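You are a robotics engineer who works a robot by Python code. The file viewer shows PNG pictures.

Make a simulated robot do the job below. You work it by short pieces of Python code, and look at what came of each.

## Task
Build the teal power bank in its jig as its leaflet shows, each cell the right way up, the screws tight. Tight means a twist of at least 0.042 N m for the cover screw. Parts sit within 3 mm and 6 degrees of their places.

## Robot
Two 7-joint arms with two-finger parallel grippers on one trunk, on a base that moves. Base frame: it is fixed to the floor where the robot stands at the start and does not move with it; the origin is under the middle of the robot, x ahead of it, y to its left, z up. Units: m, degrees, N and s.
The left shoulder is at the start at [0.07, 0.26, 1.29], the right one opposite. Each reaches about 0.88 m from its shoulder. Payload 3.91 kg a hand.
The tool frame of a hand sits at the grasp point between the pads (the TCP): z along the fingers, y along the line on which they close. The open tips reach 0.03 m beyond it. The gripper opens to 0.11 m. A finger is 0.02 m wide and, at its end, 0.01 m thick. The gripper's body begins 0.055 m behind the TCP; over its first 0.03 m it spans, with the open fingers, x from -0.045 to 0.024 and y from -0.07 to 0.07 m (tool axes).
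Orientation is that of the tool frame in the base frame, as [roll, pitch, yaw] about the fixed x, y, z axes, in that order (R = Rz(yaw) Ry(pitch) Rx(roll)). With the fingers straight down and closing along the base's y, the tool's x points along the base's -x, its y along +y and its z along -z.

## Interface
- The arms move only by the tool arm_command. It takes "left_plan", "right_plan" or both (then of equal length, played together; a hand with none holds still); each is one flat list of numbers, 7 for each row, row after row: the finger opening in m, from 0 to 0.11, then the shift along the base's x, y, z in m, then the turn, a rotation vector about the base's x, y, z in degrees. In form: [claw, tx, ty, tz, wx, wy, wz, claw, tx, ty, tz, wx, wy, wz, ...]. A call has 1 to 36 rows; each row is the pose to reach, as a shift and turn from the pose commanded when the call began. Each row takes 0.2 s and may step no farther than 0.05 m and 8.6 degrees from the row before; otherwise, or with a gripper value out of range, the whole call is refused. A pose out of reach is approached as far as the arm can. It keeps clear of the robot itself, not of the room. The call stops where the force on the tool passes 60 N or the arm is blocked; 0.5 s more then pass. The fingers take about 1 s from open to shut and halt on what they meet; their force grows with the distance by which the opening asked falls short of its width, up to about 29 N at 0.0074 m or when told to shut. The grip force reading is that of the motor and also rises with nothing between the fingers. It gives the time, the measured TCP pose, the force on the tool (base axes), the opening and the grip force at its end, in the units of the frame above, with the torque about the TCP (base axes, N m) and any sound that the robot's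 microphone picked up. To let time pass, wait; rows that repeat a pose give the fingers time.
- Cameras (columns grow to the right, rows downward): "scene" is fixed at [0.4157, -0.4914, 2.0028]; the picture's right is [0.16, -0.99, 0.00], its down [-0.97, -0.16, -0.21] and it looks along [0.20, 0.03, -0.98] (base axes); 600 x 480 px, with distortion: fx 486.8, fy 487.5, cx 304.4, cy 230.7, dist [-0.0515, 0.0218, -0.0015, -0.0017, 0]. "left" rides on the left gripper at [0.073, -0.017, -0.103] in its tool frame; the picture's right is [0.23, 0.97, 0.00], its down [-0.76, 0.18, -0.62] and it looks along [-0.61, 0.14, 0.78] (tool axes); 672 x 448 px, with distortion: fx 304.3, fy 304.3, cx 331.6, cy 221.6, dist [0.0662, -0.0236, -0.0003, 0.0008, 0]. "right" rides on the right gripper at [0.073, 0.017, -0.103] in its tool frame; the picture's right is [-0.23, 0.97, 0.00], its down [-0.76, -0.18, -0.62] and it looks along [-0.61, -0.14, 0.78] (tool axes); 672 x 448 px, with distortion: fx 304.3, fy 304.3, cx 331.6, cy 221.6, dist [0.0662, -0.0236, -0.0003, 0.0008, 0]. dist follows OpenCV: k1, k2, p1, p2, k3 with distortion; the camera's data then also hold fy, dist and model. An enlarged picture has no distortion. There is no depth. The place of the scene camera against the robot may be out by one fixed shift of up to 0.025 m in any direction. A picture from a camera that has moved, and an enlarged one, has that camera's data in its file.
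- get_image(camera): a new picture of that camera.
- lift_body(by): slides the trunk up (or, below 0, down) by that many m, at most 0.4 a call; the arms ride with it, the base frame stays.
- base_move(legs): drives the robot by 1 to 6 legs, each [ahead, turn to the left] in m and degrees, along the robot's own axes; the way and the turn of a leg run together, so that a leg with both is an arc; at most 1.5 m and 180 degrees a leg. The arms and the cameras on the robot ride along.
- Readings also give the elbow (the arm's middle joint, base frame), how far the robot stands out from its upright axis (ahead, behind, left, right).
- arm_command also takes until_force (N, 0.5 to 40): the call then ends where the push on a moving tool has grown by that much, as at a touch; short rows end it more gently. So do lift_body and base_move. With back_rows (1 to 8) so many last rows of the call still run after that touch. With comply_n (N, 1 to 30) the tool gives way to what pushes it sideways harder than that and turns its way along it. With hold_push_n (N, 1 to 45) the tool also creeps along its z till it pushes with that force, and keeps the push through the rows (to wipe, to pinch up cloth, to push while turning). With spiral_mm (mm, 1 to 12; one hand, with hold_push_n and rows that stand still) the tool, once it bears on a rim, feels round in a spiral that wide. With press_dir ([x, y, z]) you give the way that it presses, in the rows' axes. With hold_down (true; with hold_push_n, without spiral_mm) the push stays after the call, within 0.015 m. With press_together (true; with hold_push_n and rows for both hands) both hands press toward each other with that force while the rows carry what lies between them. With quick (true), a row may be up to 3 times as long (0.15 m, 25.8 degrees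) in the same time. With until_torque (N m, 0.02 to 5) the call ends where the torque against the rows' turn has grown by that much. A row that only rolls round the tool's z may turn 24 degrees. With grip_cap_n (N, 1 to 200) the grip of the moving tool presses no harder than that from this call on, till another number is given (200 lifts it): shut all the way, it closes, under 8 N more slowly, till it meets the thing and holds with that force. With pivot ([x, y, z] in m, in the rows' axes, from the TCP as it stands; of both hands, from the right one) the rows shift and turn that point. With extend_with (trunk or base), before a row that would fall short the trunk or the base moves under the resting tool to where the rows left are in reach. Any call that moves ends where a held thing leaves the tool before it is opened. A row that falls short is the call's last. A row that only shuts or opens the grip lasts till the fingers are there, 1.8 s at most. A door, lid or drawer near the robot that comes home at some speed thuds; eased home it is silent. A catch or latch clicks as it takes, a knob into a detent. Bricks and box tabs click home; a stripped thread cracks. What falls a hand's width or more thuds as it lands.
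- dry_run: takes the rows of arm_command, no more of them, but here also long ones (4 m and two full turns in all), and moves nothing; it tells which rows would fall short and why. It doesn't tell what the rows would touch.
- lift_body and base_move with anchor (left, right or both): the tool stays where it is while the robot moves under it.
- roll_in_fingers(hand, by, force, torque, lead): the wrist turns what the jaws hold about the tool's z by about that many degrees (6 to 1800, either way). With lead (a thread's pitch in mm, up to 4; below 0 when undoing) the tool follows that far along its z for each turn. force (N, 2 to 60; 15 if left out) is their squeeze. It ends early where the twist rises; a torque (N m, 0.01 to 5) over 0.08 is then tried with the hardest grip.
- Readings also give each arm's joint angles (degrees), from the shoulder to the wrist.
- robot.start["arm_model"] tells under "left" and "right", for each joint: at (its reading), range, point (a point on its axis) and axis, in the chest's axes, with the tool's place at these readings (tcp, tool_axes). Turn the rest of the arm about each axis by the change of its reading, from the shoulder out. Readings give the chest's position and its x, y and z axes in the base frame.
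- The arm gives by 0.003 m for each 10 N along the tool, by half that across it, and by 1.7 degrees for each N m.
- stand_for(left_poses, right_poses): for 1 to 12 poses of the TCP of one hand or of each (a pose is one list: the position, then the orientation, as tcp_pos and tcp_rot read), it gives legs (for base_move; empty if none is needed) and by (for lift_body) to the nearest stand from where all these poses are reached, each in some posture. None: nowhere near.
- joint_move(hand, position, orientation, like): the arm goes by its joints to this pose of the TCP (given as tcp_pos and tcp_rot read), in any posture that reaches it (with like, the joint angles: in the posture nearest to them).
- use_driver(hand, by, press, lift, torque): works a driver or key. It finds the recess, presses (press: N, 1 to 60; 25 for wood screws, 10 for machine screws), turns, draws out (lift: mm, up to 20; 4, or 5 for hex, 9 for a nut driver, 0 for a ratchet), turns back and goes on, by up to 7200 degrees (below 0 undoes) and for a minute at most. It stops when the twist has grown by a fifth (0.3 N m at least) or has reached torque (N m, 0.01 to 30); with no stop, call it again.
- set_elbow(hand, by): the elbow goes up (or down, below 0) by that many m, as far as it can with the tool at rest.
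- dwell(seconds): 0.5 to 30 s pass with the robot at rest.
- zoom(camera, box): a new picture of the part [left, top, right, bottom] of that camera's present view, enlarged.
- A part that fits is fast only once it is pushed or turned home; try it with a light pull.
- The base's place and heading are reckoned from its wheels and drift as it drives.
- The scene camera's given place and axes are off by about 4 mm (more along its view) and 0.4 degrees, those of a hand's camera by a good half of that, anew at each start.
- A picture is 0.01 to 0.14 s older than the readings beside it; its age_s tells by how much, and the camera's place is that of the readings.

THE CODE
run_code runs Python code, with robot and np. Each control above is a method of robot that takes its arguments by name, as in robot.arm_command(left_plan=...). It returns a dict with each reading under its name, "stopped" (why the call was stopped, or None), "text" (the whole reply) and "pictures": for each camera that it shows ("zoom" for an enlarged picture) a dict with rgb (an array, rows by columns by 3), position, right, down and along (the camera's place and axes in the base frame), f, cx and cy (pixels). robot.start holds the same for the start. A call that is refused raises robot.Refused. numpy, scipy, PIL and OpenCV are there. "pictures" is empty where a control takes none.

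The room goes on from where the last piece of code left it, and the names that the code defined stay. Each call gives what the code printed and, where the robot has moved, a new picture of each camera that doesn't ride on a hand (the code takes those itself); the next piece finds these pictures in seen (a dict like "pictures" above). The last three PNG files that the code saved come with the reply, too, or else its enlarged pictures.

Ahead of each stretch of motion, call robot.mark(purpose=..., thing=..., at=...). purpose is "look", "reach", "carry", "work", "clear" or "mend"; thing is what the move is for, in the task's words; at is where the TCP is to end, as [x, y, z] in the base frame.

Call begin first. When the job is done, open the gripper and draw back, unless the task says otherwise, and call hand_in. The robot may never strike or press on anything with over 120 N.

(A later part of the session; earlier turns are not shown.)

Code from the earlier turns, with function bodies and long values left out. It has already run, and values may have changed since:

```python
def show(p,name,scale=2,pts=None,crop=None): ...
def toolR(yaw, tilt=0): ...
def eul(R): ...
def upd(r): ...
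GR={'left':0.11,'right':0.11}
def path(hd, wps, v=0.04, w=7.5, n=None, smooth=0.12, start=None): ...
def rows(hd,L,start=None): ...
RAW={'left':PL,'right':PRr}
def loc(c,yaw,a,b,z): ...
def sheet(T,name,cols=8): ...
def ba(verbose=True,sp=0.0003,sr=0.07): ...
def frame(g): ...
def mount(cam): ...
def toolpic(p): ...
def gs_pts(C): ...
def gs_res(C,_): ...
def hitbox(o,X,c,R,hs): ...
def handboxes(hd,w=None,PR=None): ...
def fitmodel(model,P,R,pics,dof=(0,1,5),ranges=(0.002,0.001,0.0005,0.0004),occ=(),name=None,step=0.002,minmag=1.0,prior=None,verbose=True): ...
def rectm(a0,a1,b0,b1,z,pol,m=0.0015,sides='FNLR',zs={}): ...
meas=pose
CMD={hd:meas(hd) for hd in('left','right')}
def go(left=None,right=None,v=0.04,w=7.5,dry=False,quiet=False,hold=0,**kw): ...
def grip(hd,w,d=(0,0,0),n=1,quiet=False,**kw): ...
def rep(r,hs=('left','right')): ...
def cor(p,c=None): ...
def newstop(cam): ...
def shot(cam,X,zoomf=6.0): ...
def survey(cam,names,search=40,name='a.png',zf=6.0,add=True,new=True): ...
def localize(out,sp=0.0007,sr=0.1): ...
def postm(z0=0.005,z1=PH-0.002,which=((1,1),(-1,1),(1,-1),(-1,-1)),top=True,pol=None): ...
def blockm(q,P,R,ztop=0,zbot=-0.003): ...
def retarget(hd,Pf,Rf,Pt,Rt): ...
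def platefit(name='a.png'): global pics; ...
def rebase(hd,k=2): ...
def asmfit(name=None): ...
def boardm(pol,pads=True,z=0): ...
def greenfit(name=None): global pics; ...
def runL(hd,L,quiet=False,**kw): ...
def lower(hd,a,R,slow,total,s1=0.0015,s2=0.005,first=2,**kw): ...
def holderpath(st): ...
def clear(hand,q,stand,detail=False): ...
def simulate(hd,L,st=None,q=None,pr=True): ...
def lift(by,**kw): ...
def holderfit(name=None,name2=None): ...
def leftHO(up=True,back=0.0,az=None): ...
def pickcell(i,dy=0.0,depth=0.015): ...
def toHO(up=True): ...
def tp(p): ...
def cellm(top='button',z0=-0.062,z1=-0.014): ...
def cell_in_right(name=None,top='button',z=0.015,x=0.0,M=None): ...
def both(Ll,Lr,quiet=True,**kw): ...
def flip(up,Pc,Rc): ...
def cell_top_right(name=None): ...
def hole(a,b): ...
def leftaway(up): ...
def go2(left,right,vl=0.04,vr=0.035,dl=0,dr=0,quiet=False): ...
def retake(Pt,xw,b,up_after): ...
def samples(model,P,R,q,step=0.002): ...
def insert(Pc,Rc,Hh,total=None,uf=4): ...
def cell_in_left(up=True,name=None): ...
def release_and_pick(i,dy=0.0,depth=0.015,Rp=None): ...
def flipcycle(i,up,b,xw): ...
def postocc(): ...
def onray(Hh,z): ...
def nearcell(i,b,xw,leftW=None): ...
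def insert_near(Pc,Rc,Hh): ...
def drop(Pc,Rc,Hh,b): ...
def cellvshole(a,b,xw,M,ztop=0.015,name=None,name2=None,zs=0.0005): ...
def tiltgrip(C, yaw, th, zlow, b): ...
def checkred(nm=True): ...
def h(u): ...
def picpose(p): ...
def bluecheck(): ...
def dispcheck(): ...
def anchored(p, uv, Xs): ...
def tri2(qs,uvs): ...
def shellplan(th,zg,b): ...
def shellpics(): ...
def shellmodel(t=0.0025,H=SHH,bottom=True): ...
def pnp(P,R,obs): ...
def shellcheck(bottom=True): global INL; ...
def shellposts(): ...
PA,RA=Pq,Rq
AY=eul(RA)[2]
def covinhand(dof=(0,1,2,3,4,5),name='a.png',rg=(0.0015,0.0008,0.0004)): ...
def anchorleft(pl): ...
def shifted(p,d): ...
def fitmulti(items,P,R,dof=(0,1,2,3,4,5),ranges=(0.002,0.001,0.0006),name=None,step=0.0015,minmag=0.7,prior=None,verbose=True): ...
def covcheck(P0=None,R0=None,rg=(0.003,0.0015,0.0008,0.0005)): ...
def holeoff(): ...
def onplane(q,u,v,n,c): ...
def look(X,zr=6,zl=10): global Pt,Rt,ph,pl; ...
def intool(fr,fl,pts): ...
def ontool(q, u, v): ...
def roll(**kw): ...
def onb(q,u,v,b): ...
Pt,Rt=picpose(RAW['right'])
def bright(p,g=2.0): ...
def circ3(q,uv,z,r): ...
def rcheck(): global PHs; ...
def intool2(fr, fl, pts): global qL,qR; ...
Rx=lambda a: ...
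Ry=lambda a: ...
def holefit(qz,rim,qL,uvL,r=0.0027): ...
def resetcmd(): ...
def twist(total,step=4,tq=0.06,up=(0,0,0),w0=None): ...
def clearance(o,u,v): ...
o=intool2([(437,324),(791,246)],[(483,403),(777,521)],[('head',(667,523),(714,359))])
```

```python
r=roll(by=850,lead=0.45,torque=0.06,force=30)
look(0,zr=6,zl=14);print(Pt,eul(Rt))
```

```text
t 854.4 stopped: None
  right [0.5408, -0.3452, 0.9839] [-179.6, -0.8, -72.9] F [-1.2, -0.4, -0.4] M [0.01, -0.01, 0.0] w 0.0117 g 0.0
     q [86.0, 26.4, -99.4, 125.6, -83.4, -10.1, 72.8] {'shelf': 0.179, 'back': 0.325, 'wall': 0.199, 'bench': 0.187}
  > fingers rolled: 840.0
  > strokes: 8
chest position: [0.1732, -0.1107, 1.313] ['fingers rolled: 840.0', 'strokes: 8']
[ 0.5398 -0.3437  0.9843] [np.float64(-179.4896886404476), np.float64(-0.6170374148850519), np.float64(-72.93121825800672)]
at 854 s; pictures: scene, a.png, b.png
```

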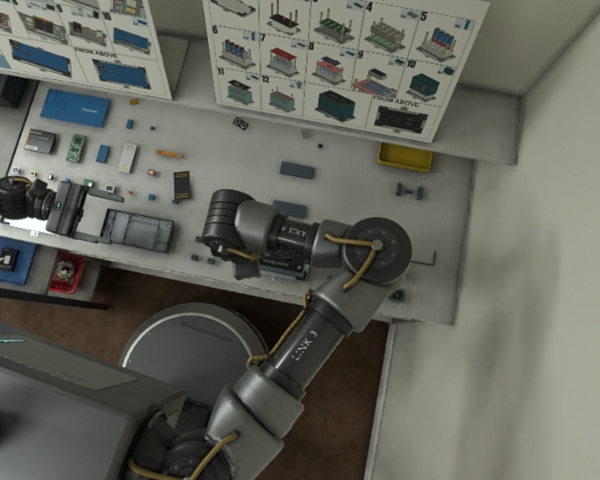

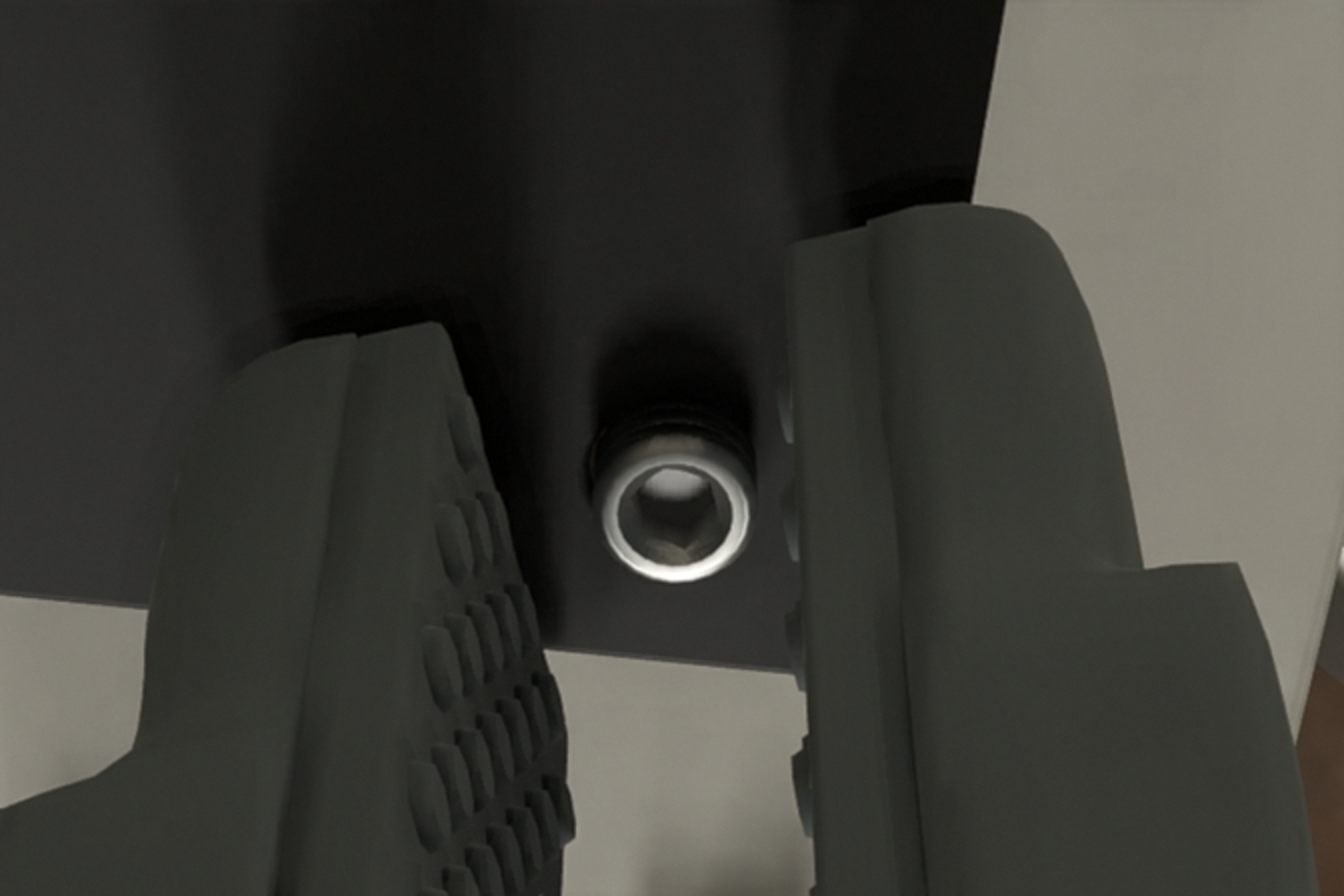

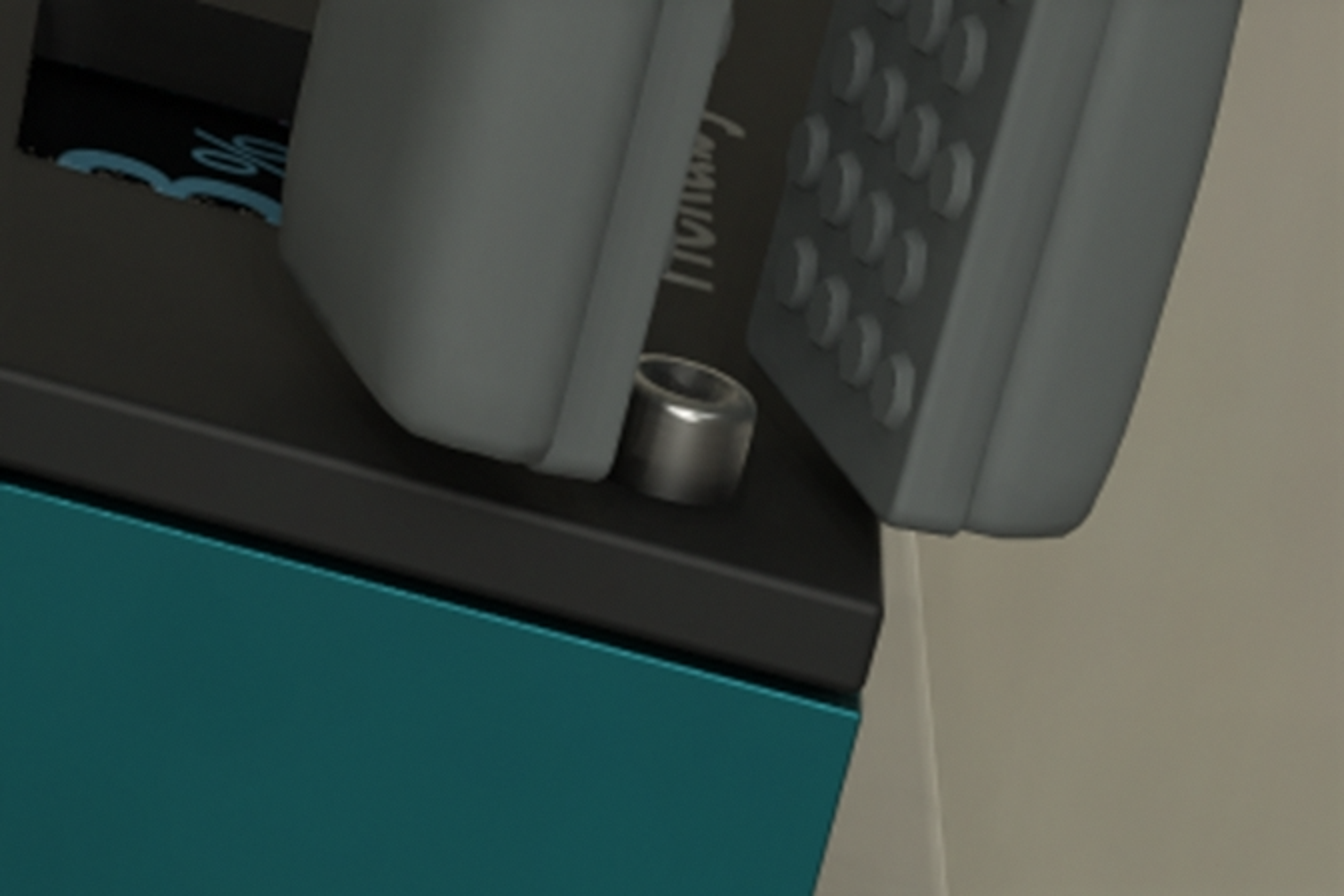

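```python
o=intool2([(441,323),(786,247)],[(608,479),(886,524)],[('head',(677,515),(691,383))]);clearance(o,651,471)
```

```text
corners [[9.86, -7.15, 29.8], [9.89, 6.38, 29.8]]
left shift [0.02 3.62 0.  ]
head [ 0.24  0.42 28.79]
head over cover 3.8 tips over cover 2.79
at 854 s; pictures: none, as the robot has not moved
```

```python
r=upd(robot.arm_command(right_plan=[0.0117,-0.0003,-0.0003,-0.0008,0,0,0]))
r=roll(by=200,lead=0.1,torque=0.06,force=30)
look(0,zr=6,zl=14);print(Pt,eul(Rt))
```

```text
t 864.8 stopped: the twist at the wrist rose to the torque asked for
  right [0.5411, -0.3453, 0.983] [-179.8, -0.8, -78.7] F [1.1, -0.4, -0.6] M [-0.01, -0.03, 0.0] w 0.0118 g 0.2
     q [86.7, 26.1, -100.6, 125.4, -82.6, -9.9, 78.6] {'shelf': 0.179, 'back': 0.325, 'wall': 0.2, 'bench': 0.186}
  > fingers rolled: 2.0
  > strokes: 2
  > stopped: the twist at the wrist rose to the torque asked for
chest position: [0.1732, -0.1107, 1.3129] ['fingers rolled: 2.0', 'strokes: 2', 'stopped: the twist at the wrist rose to the torque asked for']
[ 0.5391 -0.3455  0.9826] [np.float64(-179.72543617778175), np.float64(-0.7698671966378047), np.float64(-78.60272311016698)]
at 865 s; pictures: scene, a.png, b.png
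```

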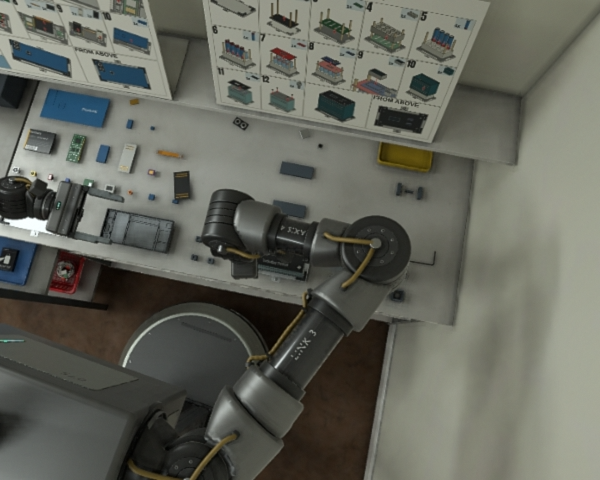

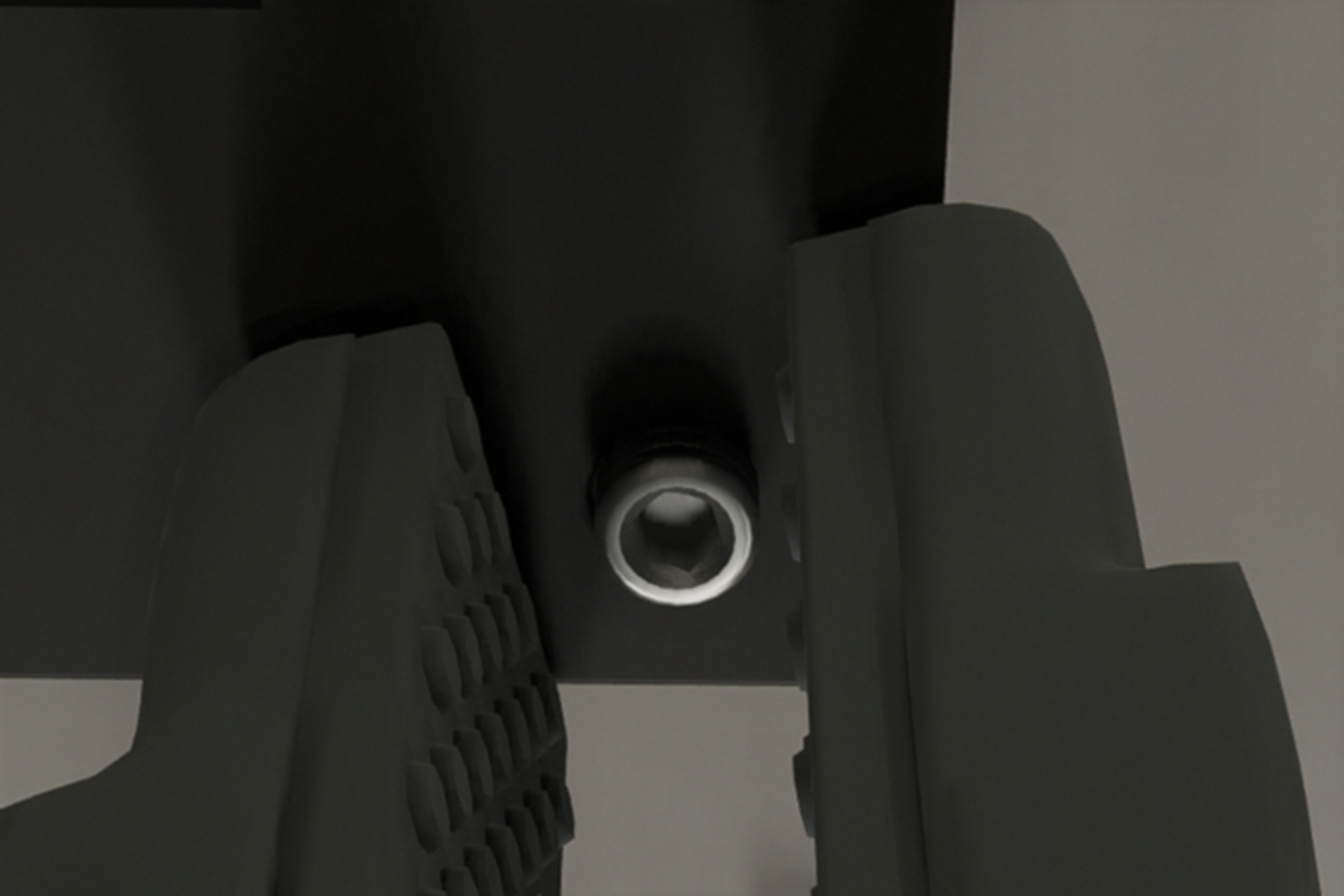

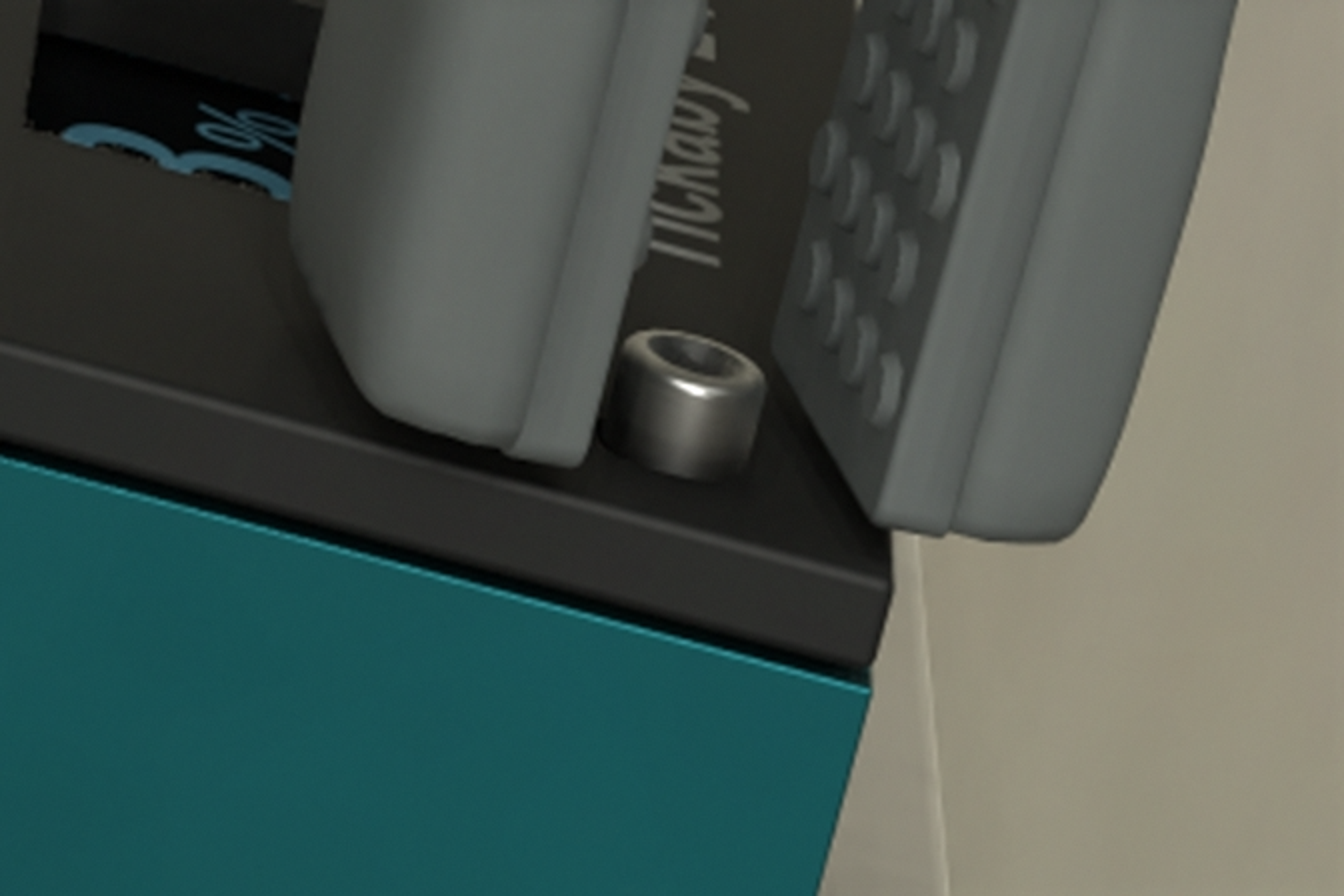

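```python
o=intool2([(441,323),(786,247)],[(581,467),(873,523)],[('head',(679,539),(699,358))]);clearance(o,659,446)
```

```text
corners [[9.86, -7.15, 29.8], [9.89, 6.38, 29.8]]
left shift [-0.18  4.26  0.  ]
head [-0.19  0.34 27.72]
head over cover 3.83 tips over cover 1.75
at 865 s; pictures: none, as the robot has not moved
```

```python
P,R=meas('right');CMD['right']=(np.array([0.5403,-0.3455,0.9828]),R);GR['right']=0.0118
E=np.array([0.555,-0.50,1.08])
L=[(CMD['right'][0]+[0,0,0.008],R,0.0118)]
W=[(CMD['right'][0]+[0,-0.005,0.035],R,0.03),(E,toolR(-88),0.08)]
L+=path('right',W,0.04,start=L[-1][:2])
for p_,R_,g_ in L: print(p_.round(4),round(eul(R_)[2]),round(g_,4))
print(robot.dry_run(right_plan=rows('right',L,CMD['right']))['text']);simulate('right',L)
```

```text
[ 0.5403 -0.3455  0.9908] -79 0.0118
[ 0.5403 -0.3472  1.0001] -79 0.0181
[ 0.5416 -0.3629  1.0196] -79 0.0332
[ 0.5447 -0.3952  1.0364] -81 0.0449
[ 0.5481 -0.4301  1.0509] -84 0.0566
[ 0.5516 -0.4651  1.0655] -86 0.0683
[ 0.5541 -0.4913  1.0764] -87 0.0771
[ 0.555 -0.5    1.08 ] -88 0.08
every row is in reach
sim right [ 103.   50. -102.  123.  -84.    6.   61.] err 0.0000 min margin 0 {'shelf': 0.167, 'back': 0.313, 'wall': 0.081, 'bench': 0.194}
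at 865 s; pictures: scene
```

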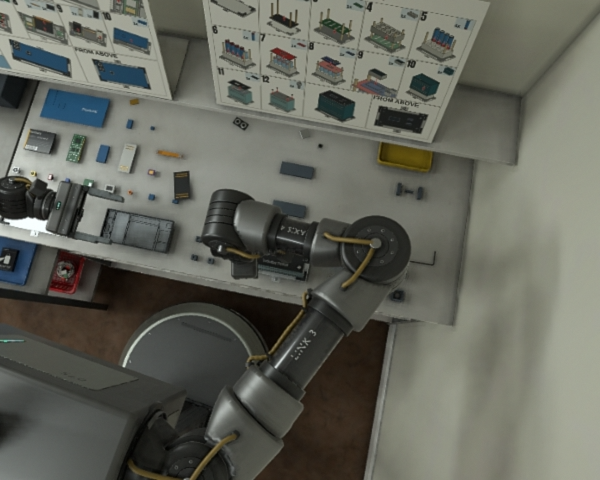

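```python
E=np.array([0.565,-0.48,1.075])
L=[(CMD['right'][0]+[0,0,0.008],R,0.0118)]
W=[(CMD['right'][0]+[0,-0.005,0.035],R,0.03),(E,toolR(-88),0.08)]
L+=path('right',W,0.04,start=L[-1][:2]);simulate('right',L)
robot.mark(purpose='clear',thing='power bank',at=[float(x) for x in E])
runL('right',L)
newstop('right');newstop('left')
p1=shot('scene',np.r_[PA[:2],0.93],6);p1['rgb']=bright(p1,1.4);show(p1,'a.png',2)
p2=shot('left',loc(PA,AY,0,0.0,0.952),8);im=dict(p2);im['rgb']=bright(p2,1.7);show(im,'b.png',2)
p3=shot('right',loc(PA,AY,0,0.0,0.93),2.6);im=dict(p3);im['rgb']=bright(p3,1.7);show(im,'c.png',2)
```

```text
sim right [ 101.   47. -101.  122.  -84.    5.   64.] err 0.0000 min margin 0 {'shelf': 0.157, 'back': 0.303, 'wall': 0.095, 'bench': 0.194}
right meas-cmd [-0.5 -1.1  0.6 -0.1 -0.1  0.3]
t 866.9 stopped: None
  right [0.5645, -0.4811, 1.0756] [-179.9, -0.1, -87.7] F [-0.3, -0.9, -0.3] M [0.01, 0.01, -0.01] w 0.0794 g 0.2
     q [111.7, 44.7, -116.3, 122.8, -72.8, 7.0, 64.3] {'shelf': 0.157, 'back': 0.303, 'wall': 0.104, 'bench': 0.279}
at 867 s; pictures: scene, a.png, b.png, c.png
```

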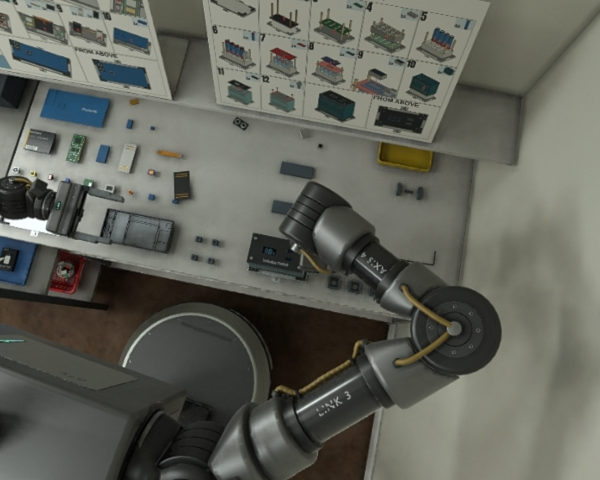

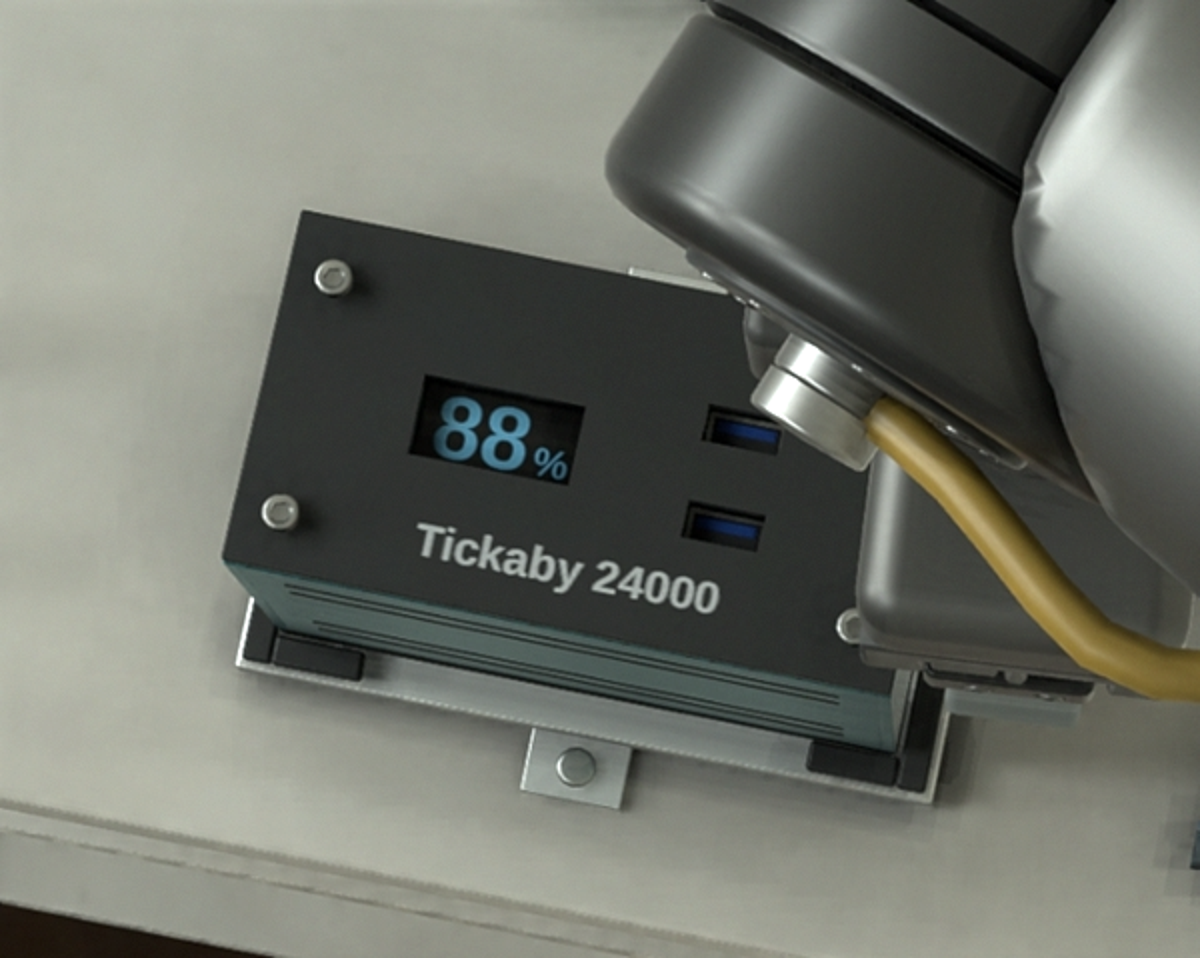

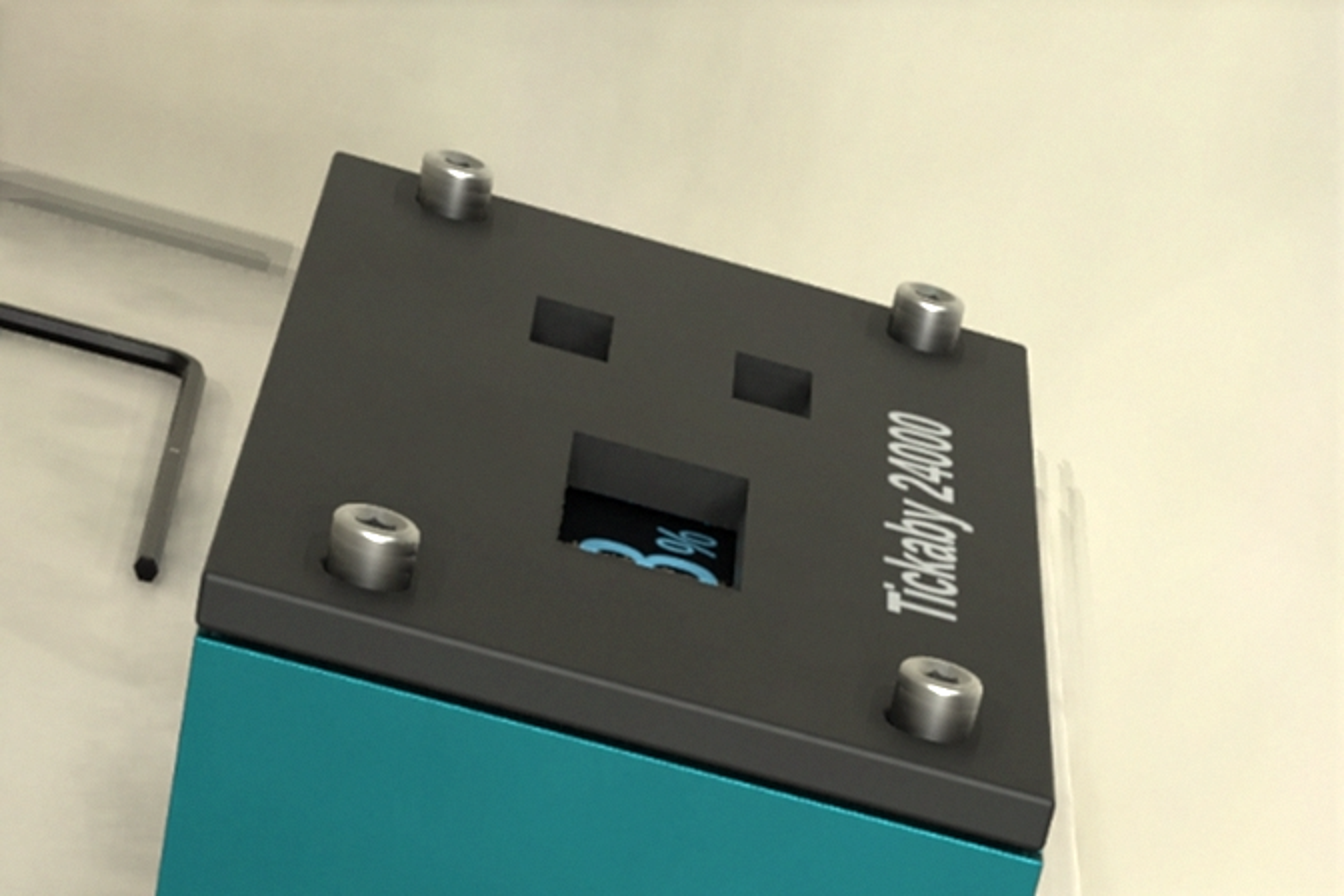

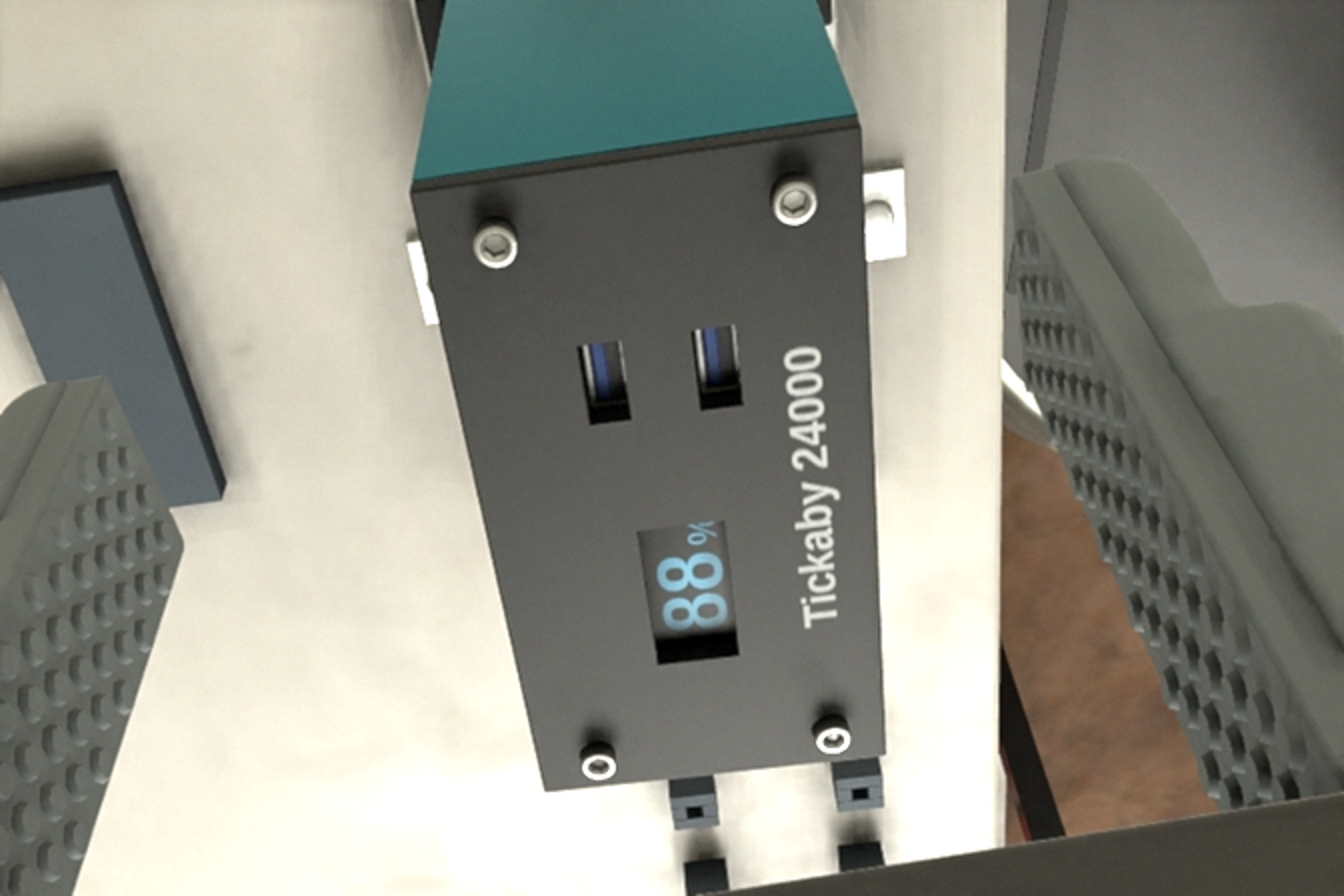

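```python
q=cor(p2)
for nm,(u,v),b in (('FL head',(378,522),0.053),('NL head',(941,675),0.053),('FR head',(459,162),-0.053),('NR head',(931,294),-0.053),('FL cover',(204,574),0.062),('NL cover',(1054,802),0.062),('FR cover',(335,152),-0.062),('NR cover',(1026,346),-0.062)):
    print(nm,onb(q,u,v,b))
pa=shot('left',loc(PA,AY,0,0.062,0.87),8);pa['rgb']=bright(pa,1.6)
pb=shot('right',loc(PA,AY,0,-0.062,0.862),5.5);pb['rgb']=bright(pb,1.8)
sheet([pa['rgb'],pb['rgb']],'a.png',2)
z=robot.zoom(camera='scene',box=[305,70,445,150])['pictures']['zoom'];show(z,'b.png',2)
show(RAW['left'],'c.png',2)
```

```text
FL head [21.99 53.   99.68]
NL head [-21.79  53.    99.65]
FR head [ 21.92 -53.    99.63]
NR head [-22.   -53.    99.73]
FL cover [33.73 62.   95.82]
NL cover [-31.65  62.    95.8 ]
FR cover [ 33.21 -62.    95.68]
NR cover [-32.38 -62.    95.73]
at 867 s; pictures: a.png, b.png, c.png
```

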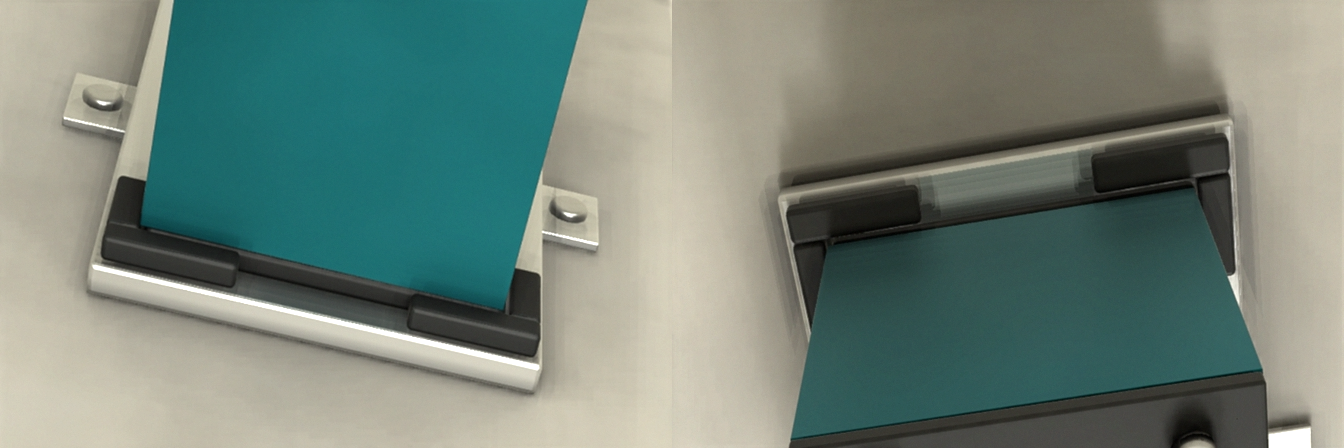

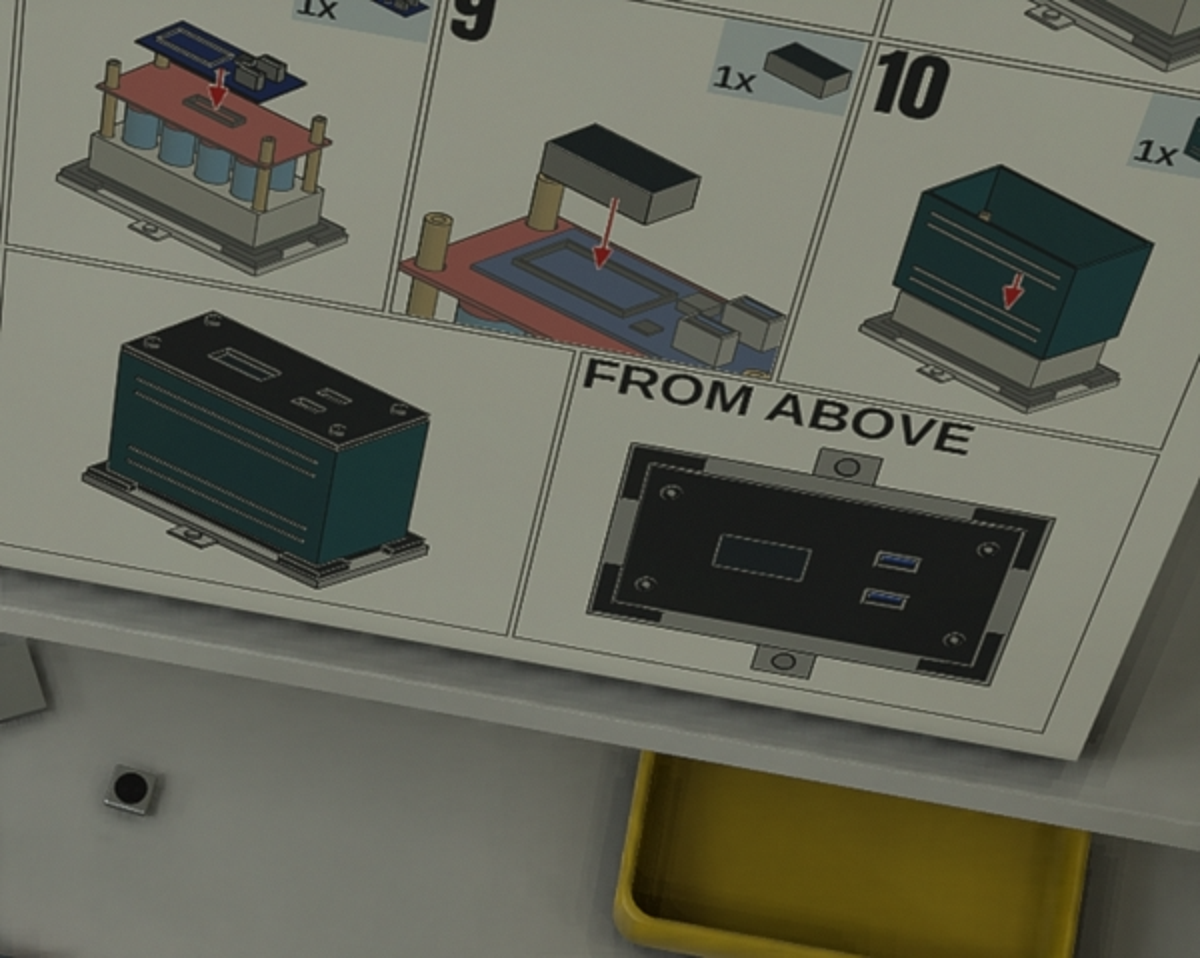

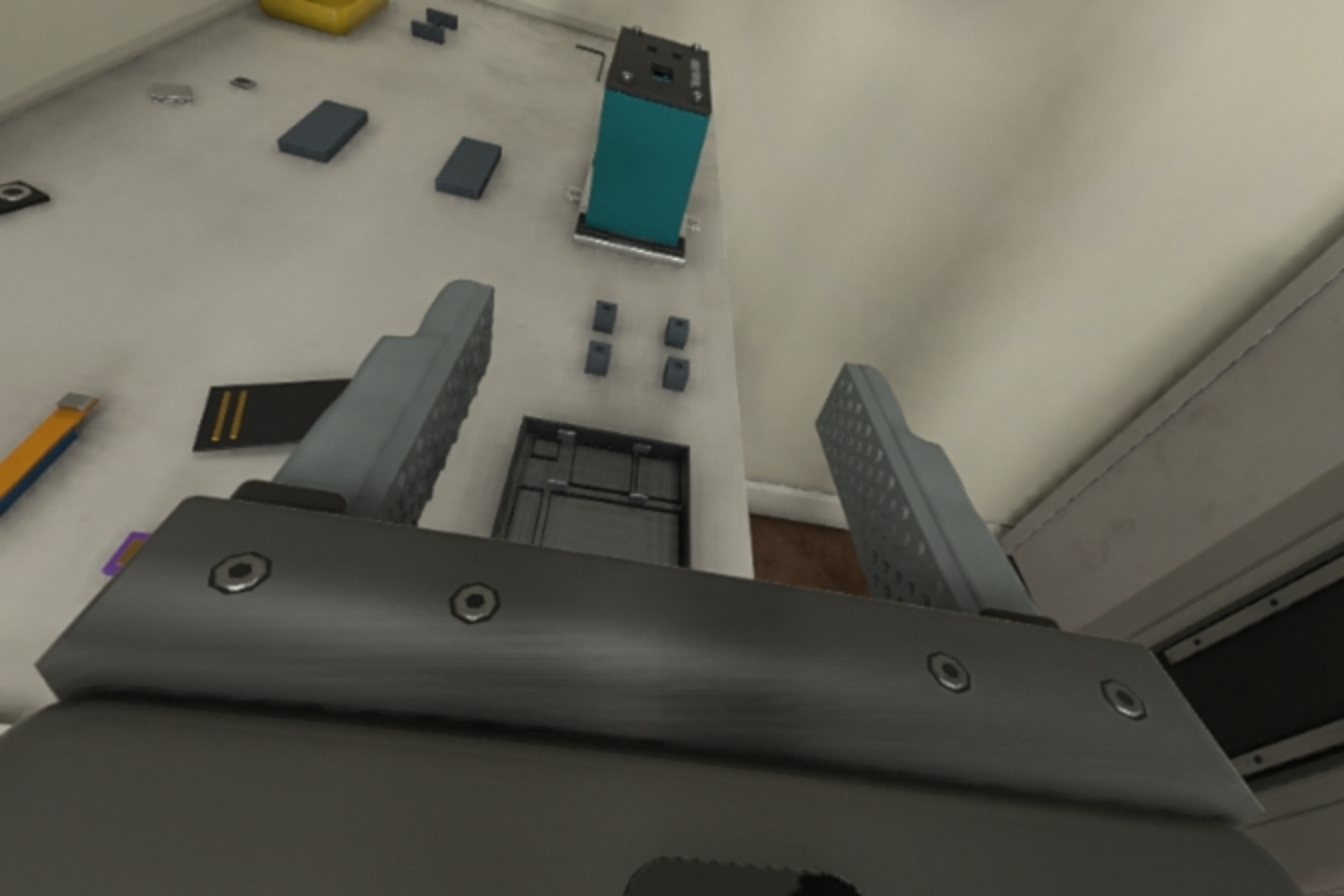

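Request:
hand_in()

```text
Handed in.
```

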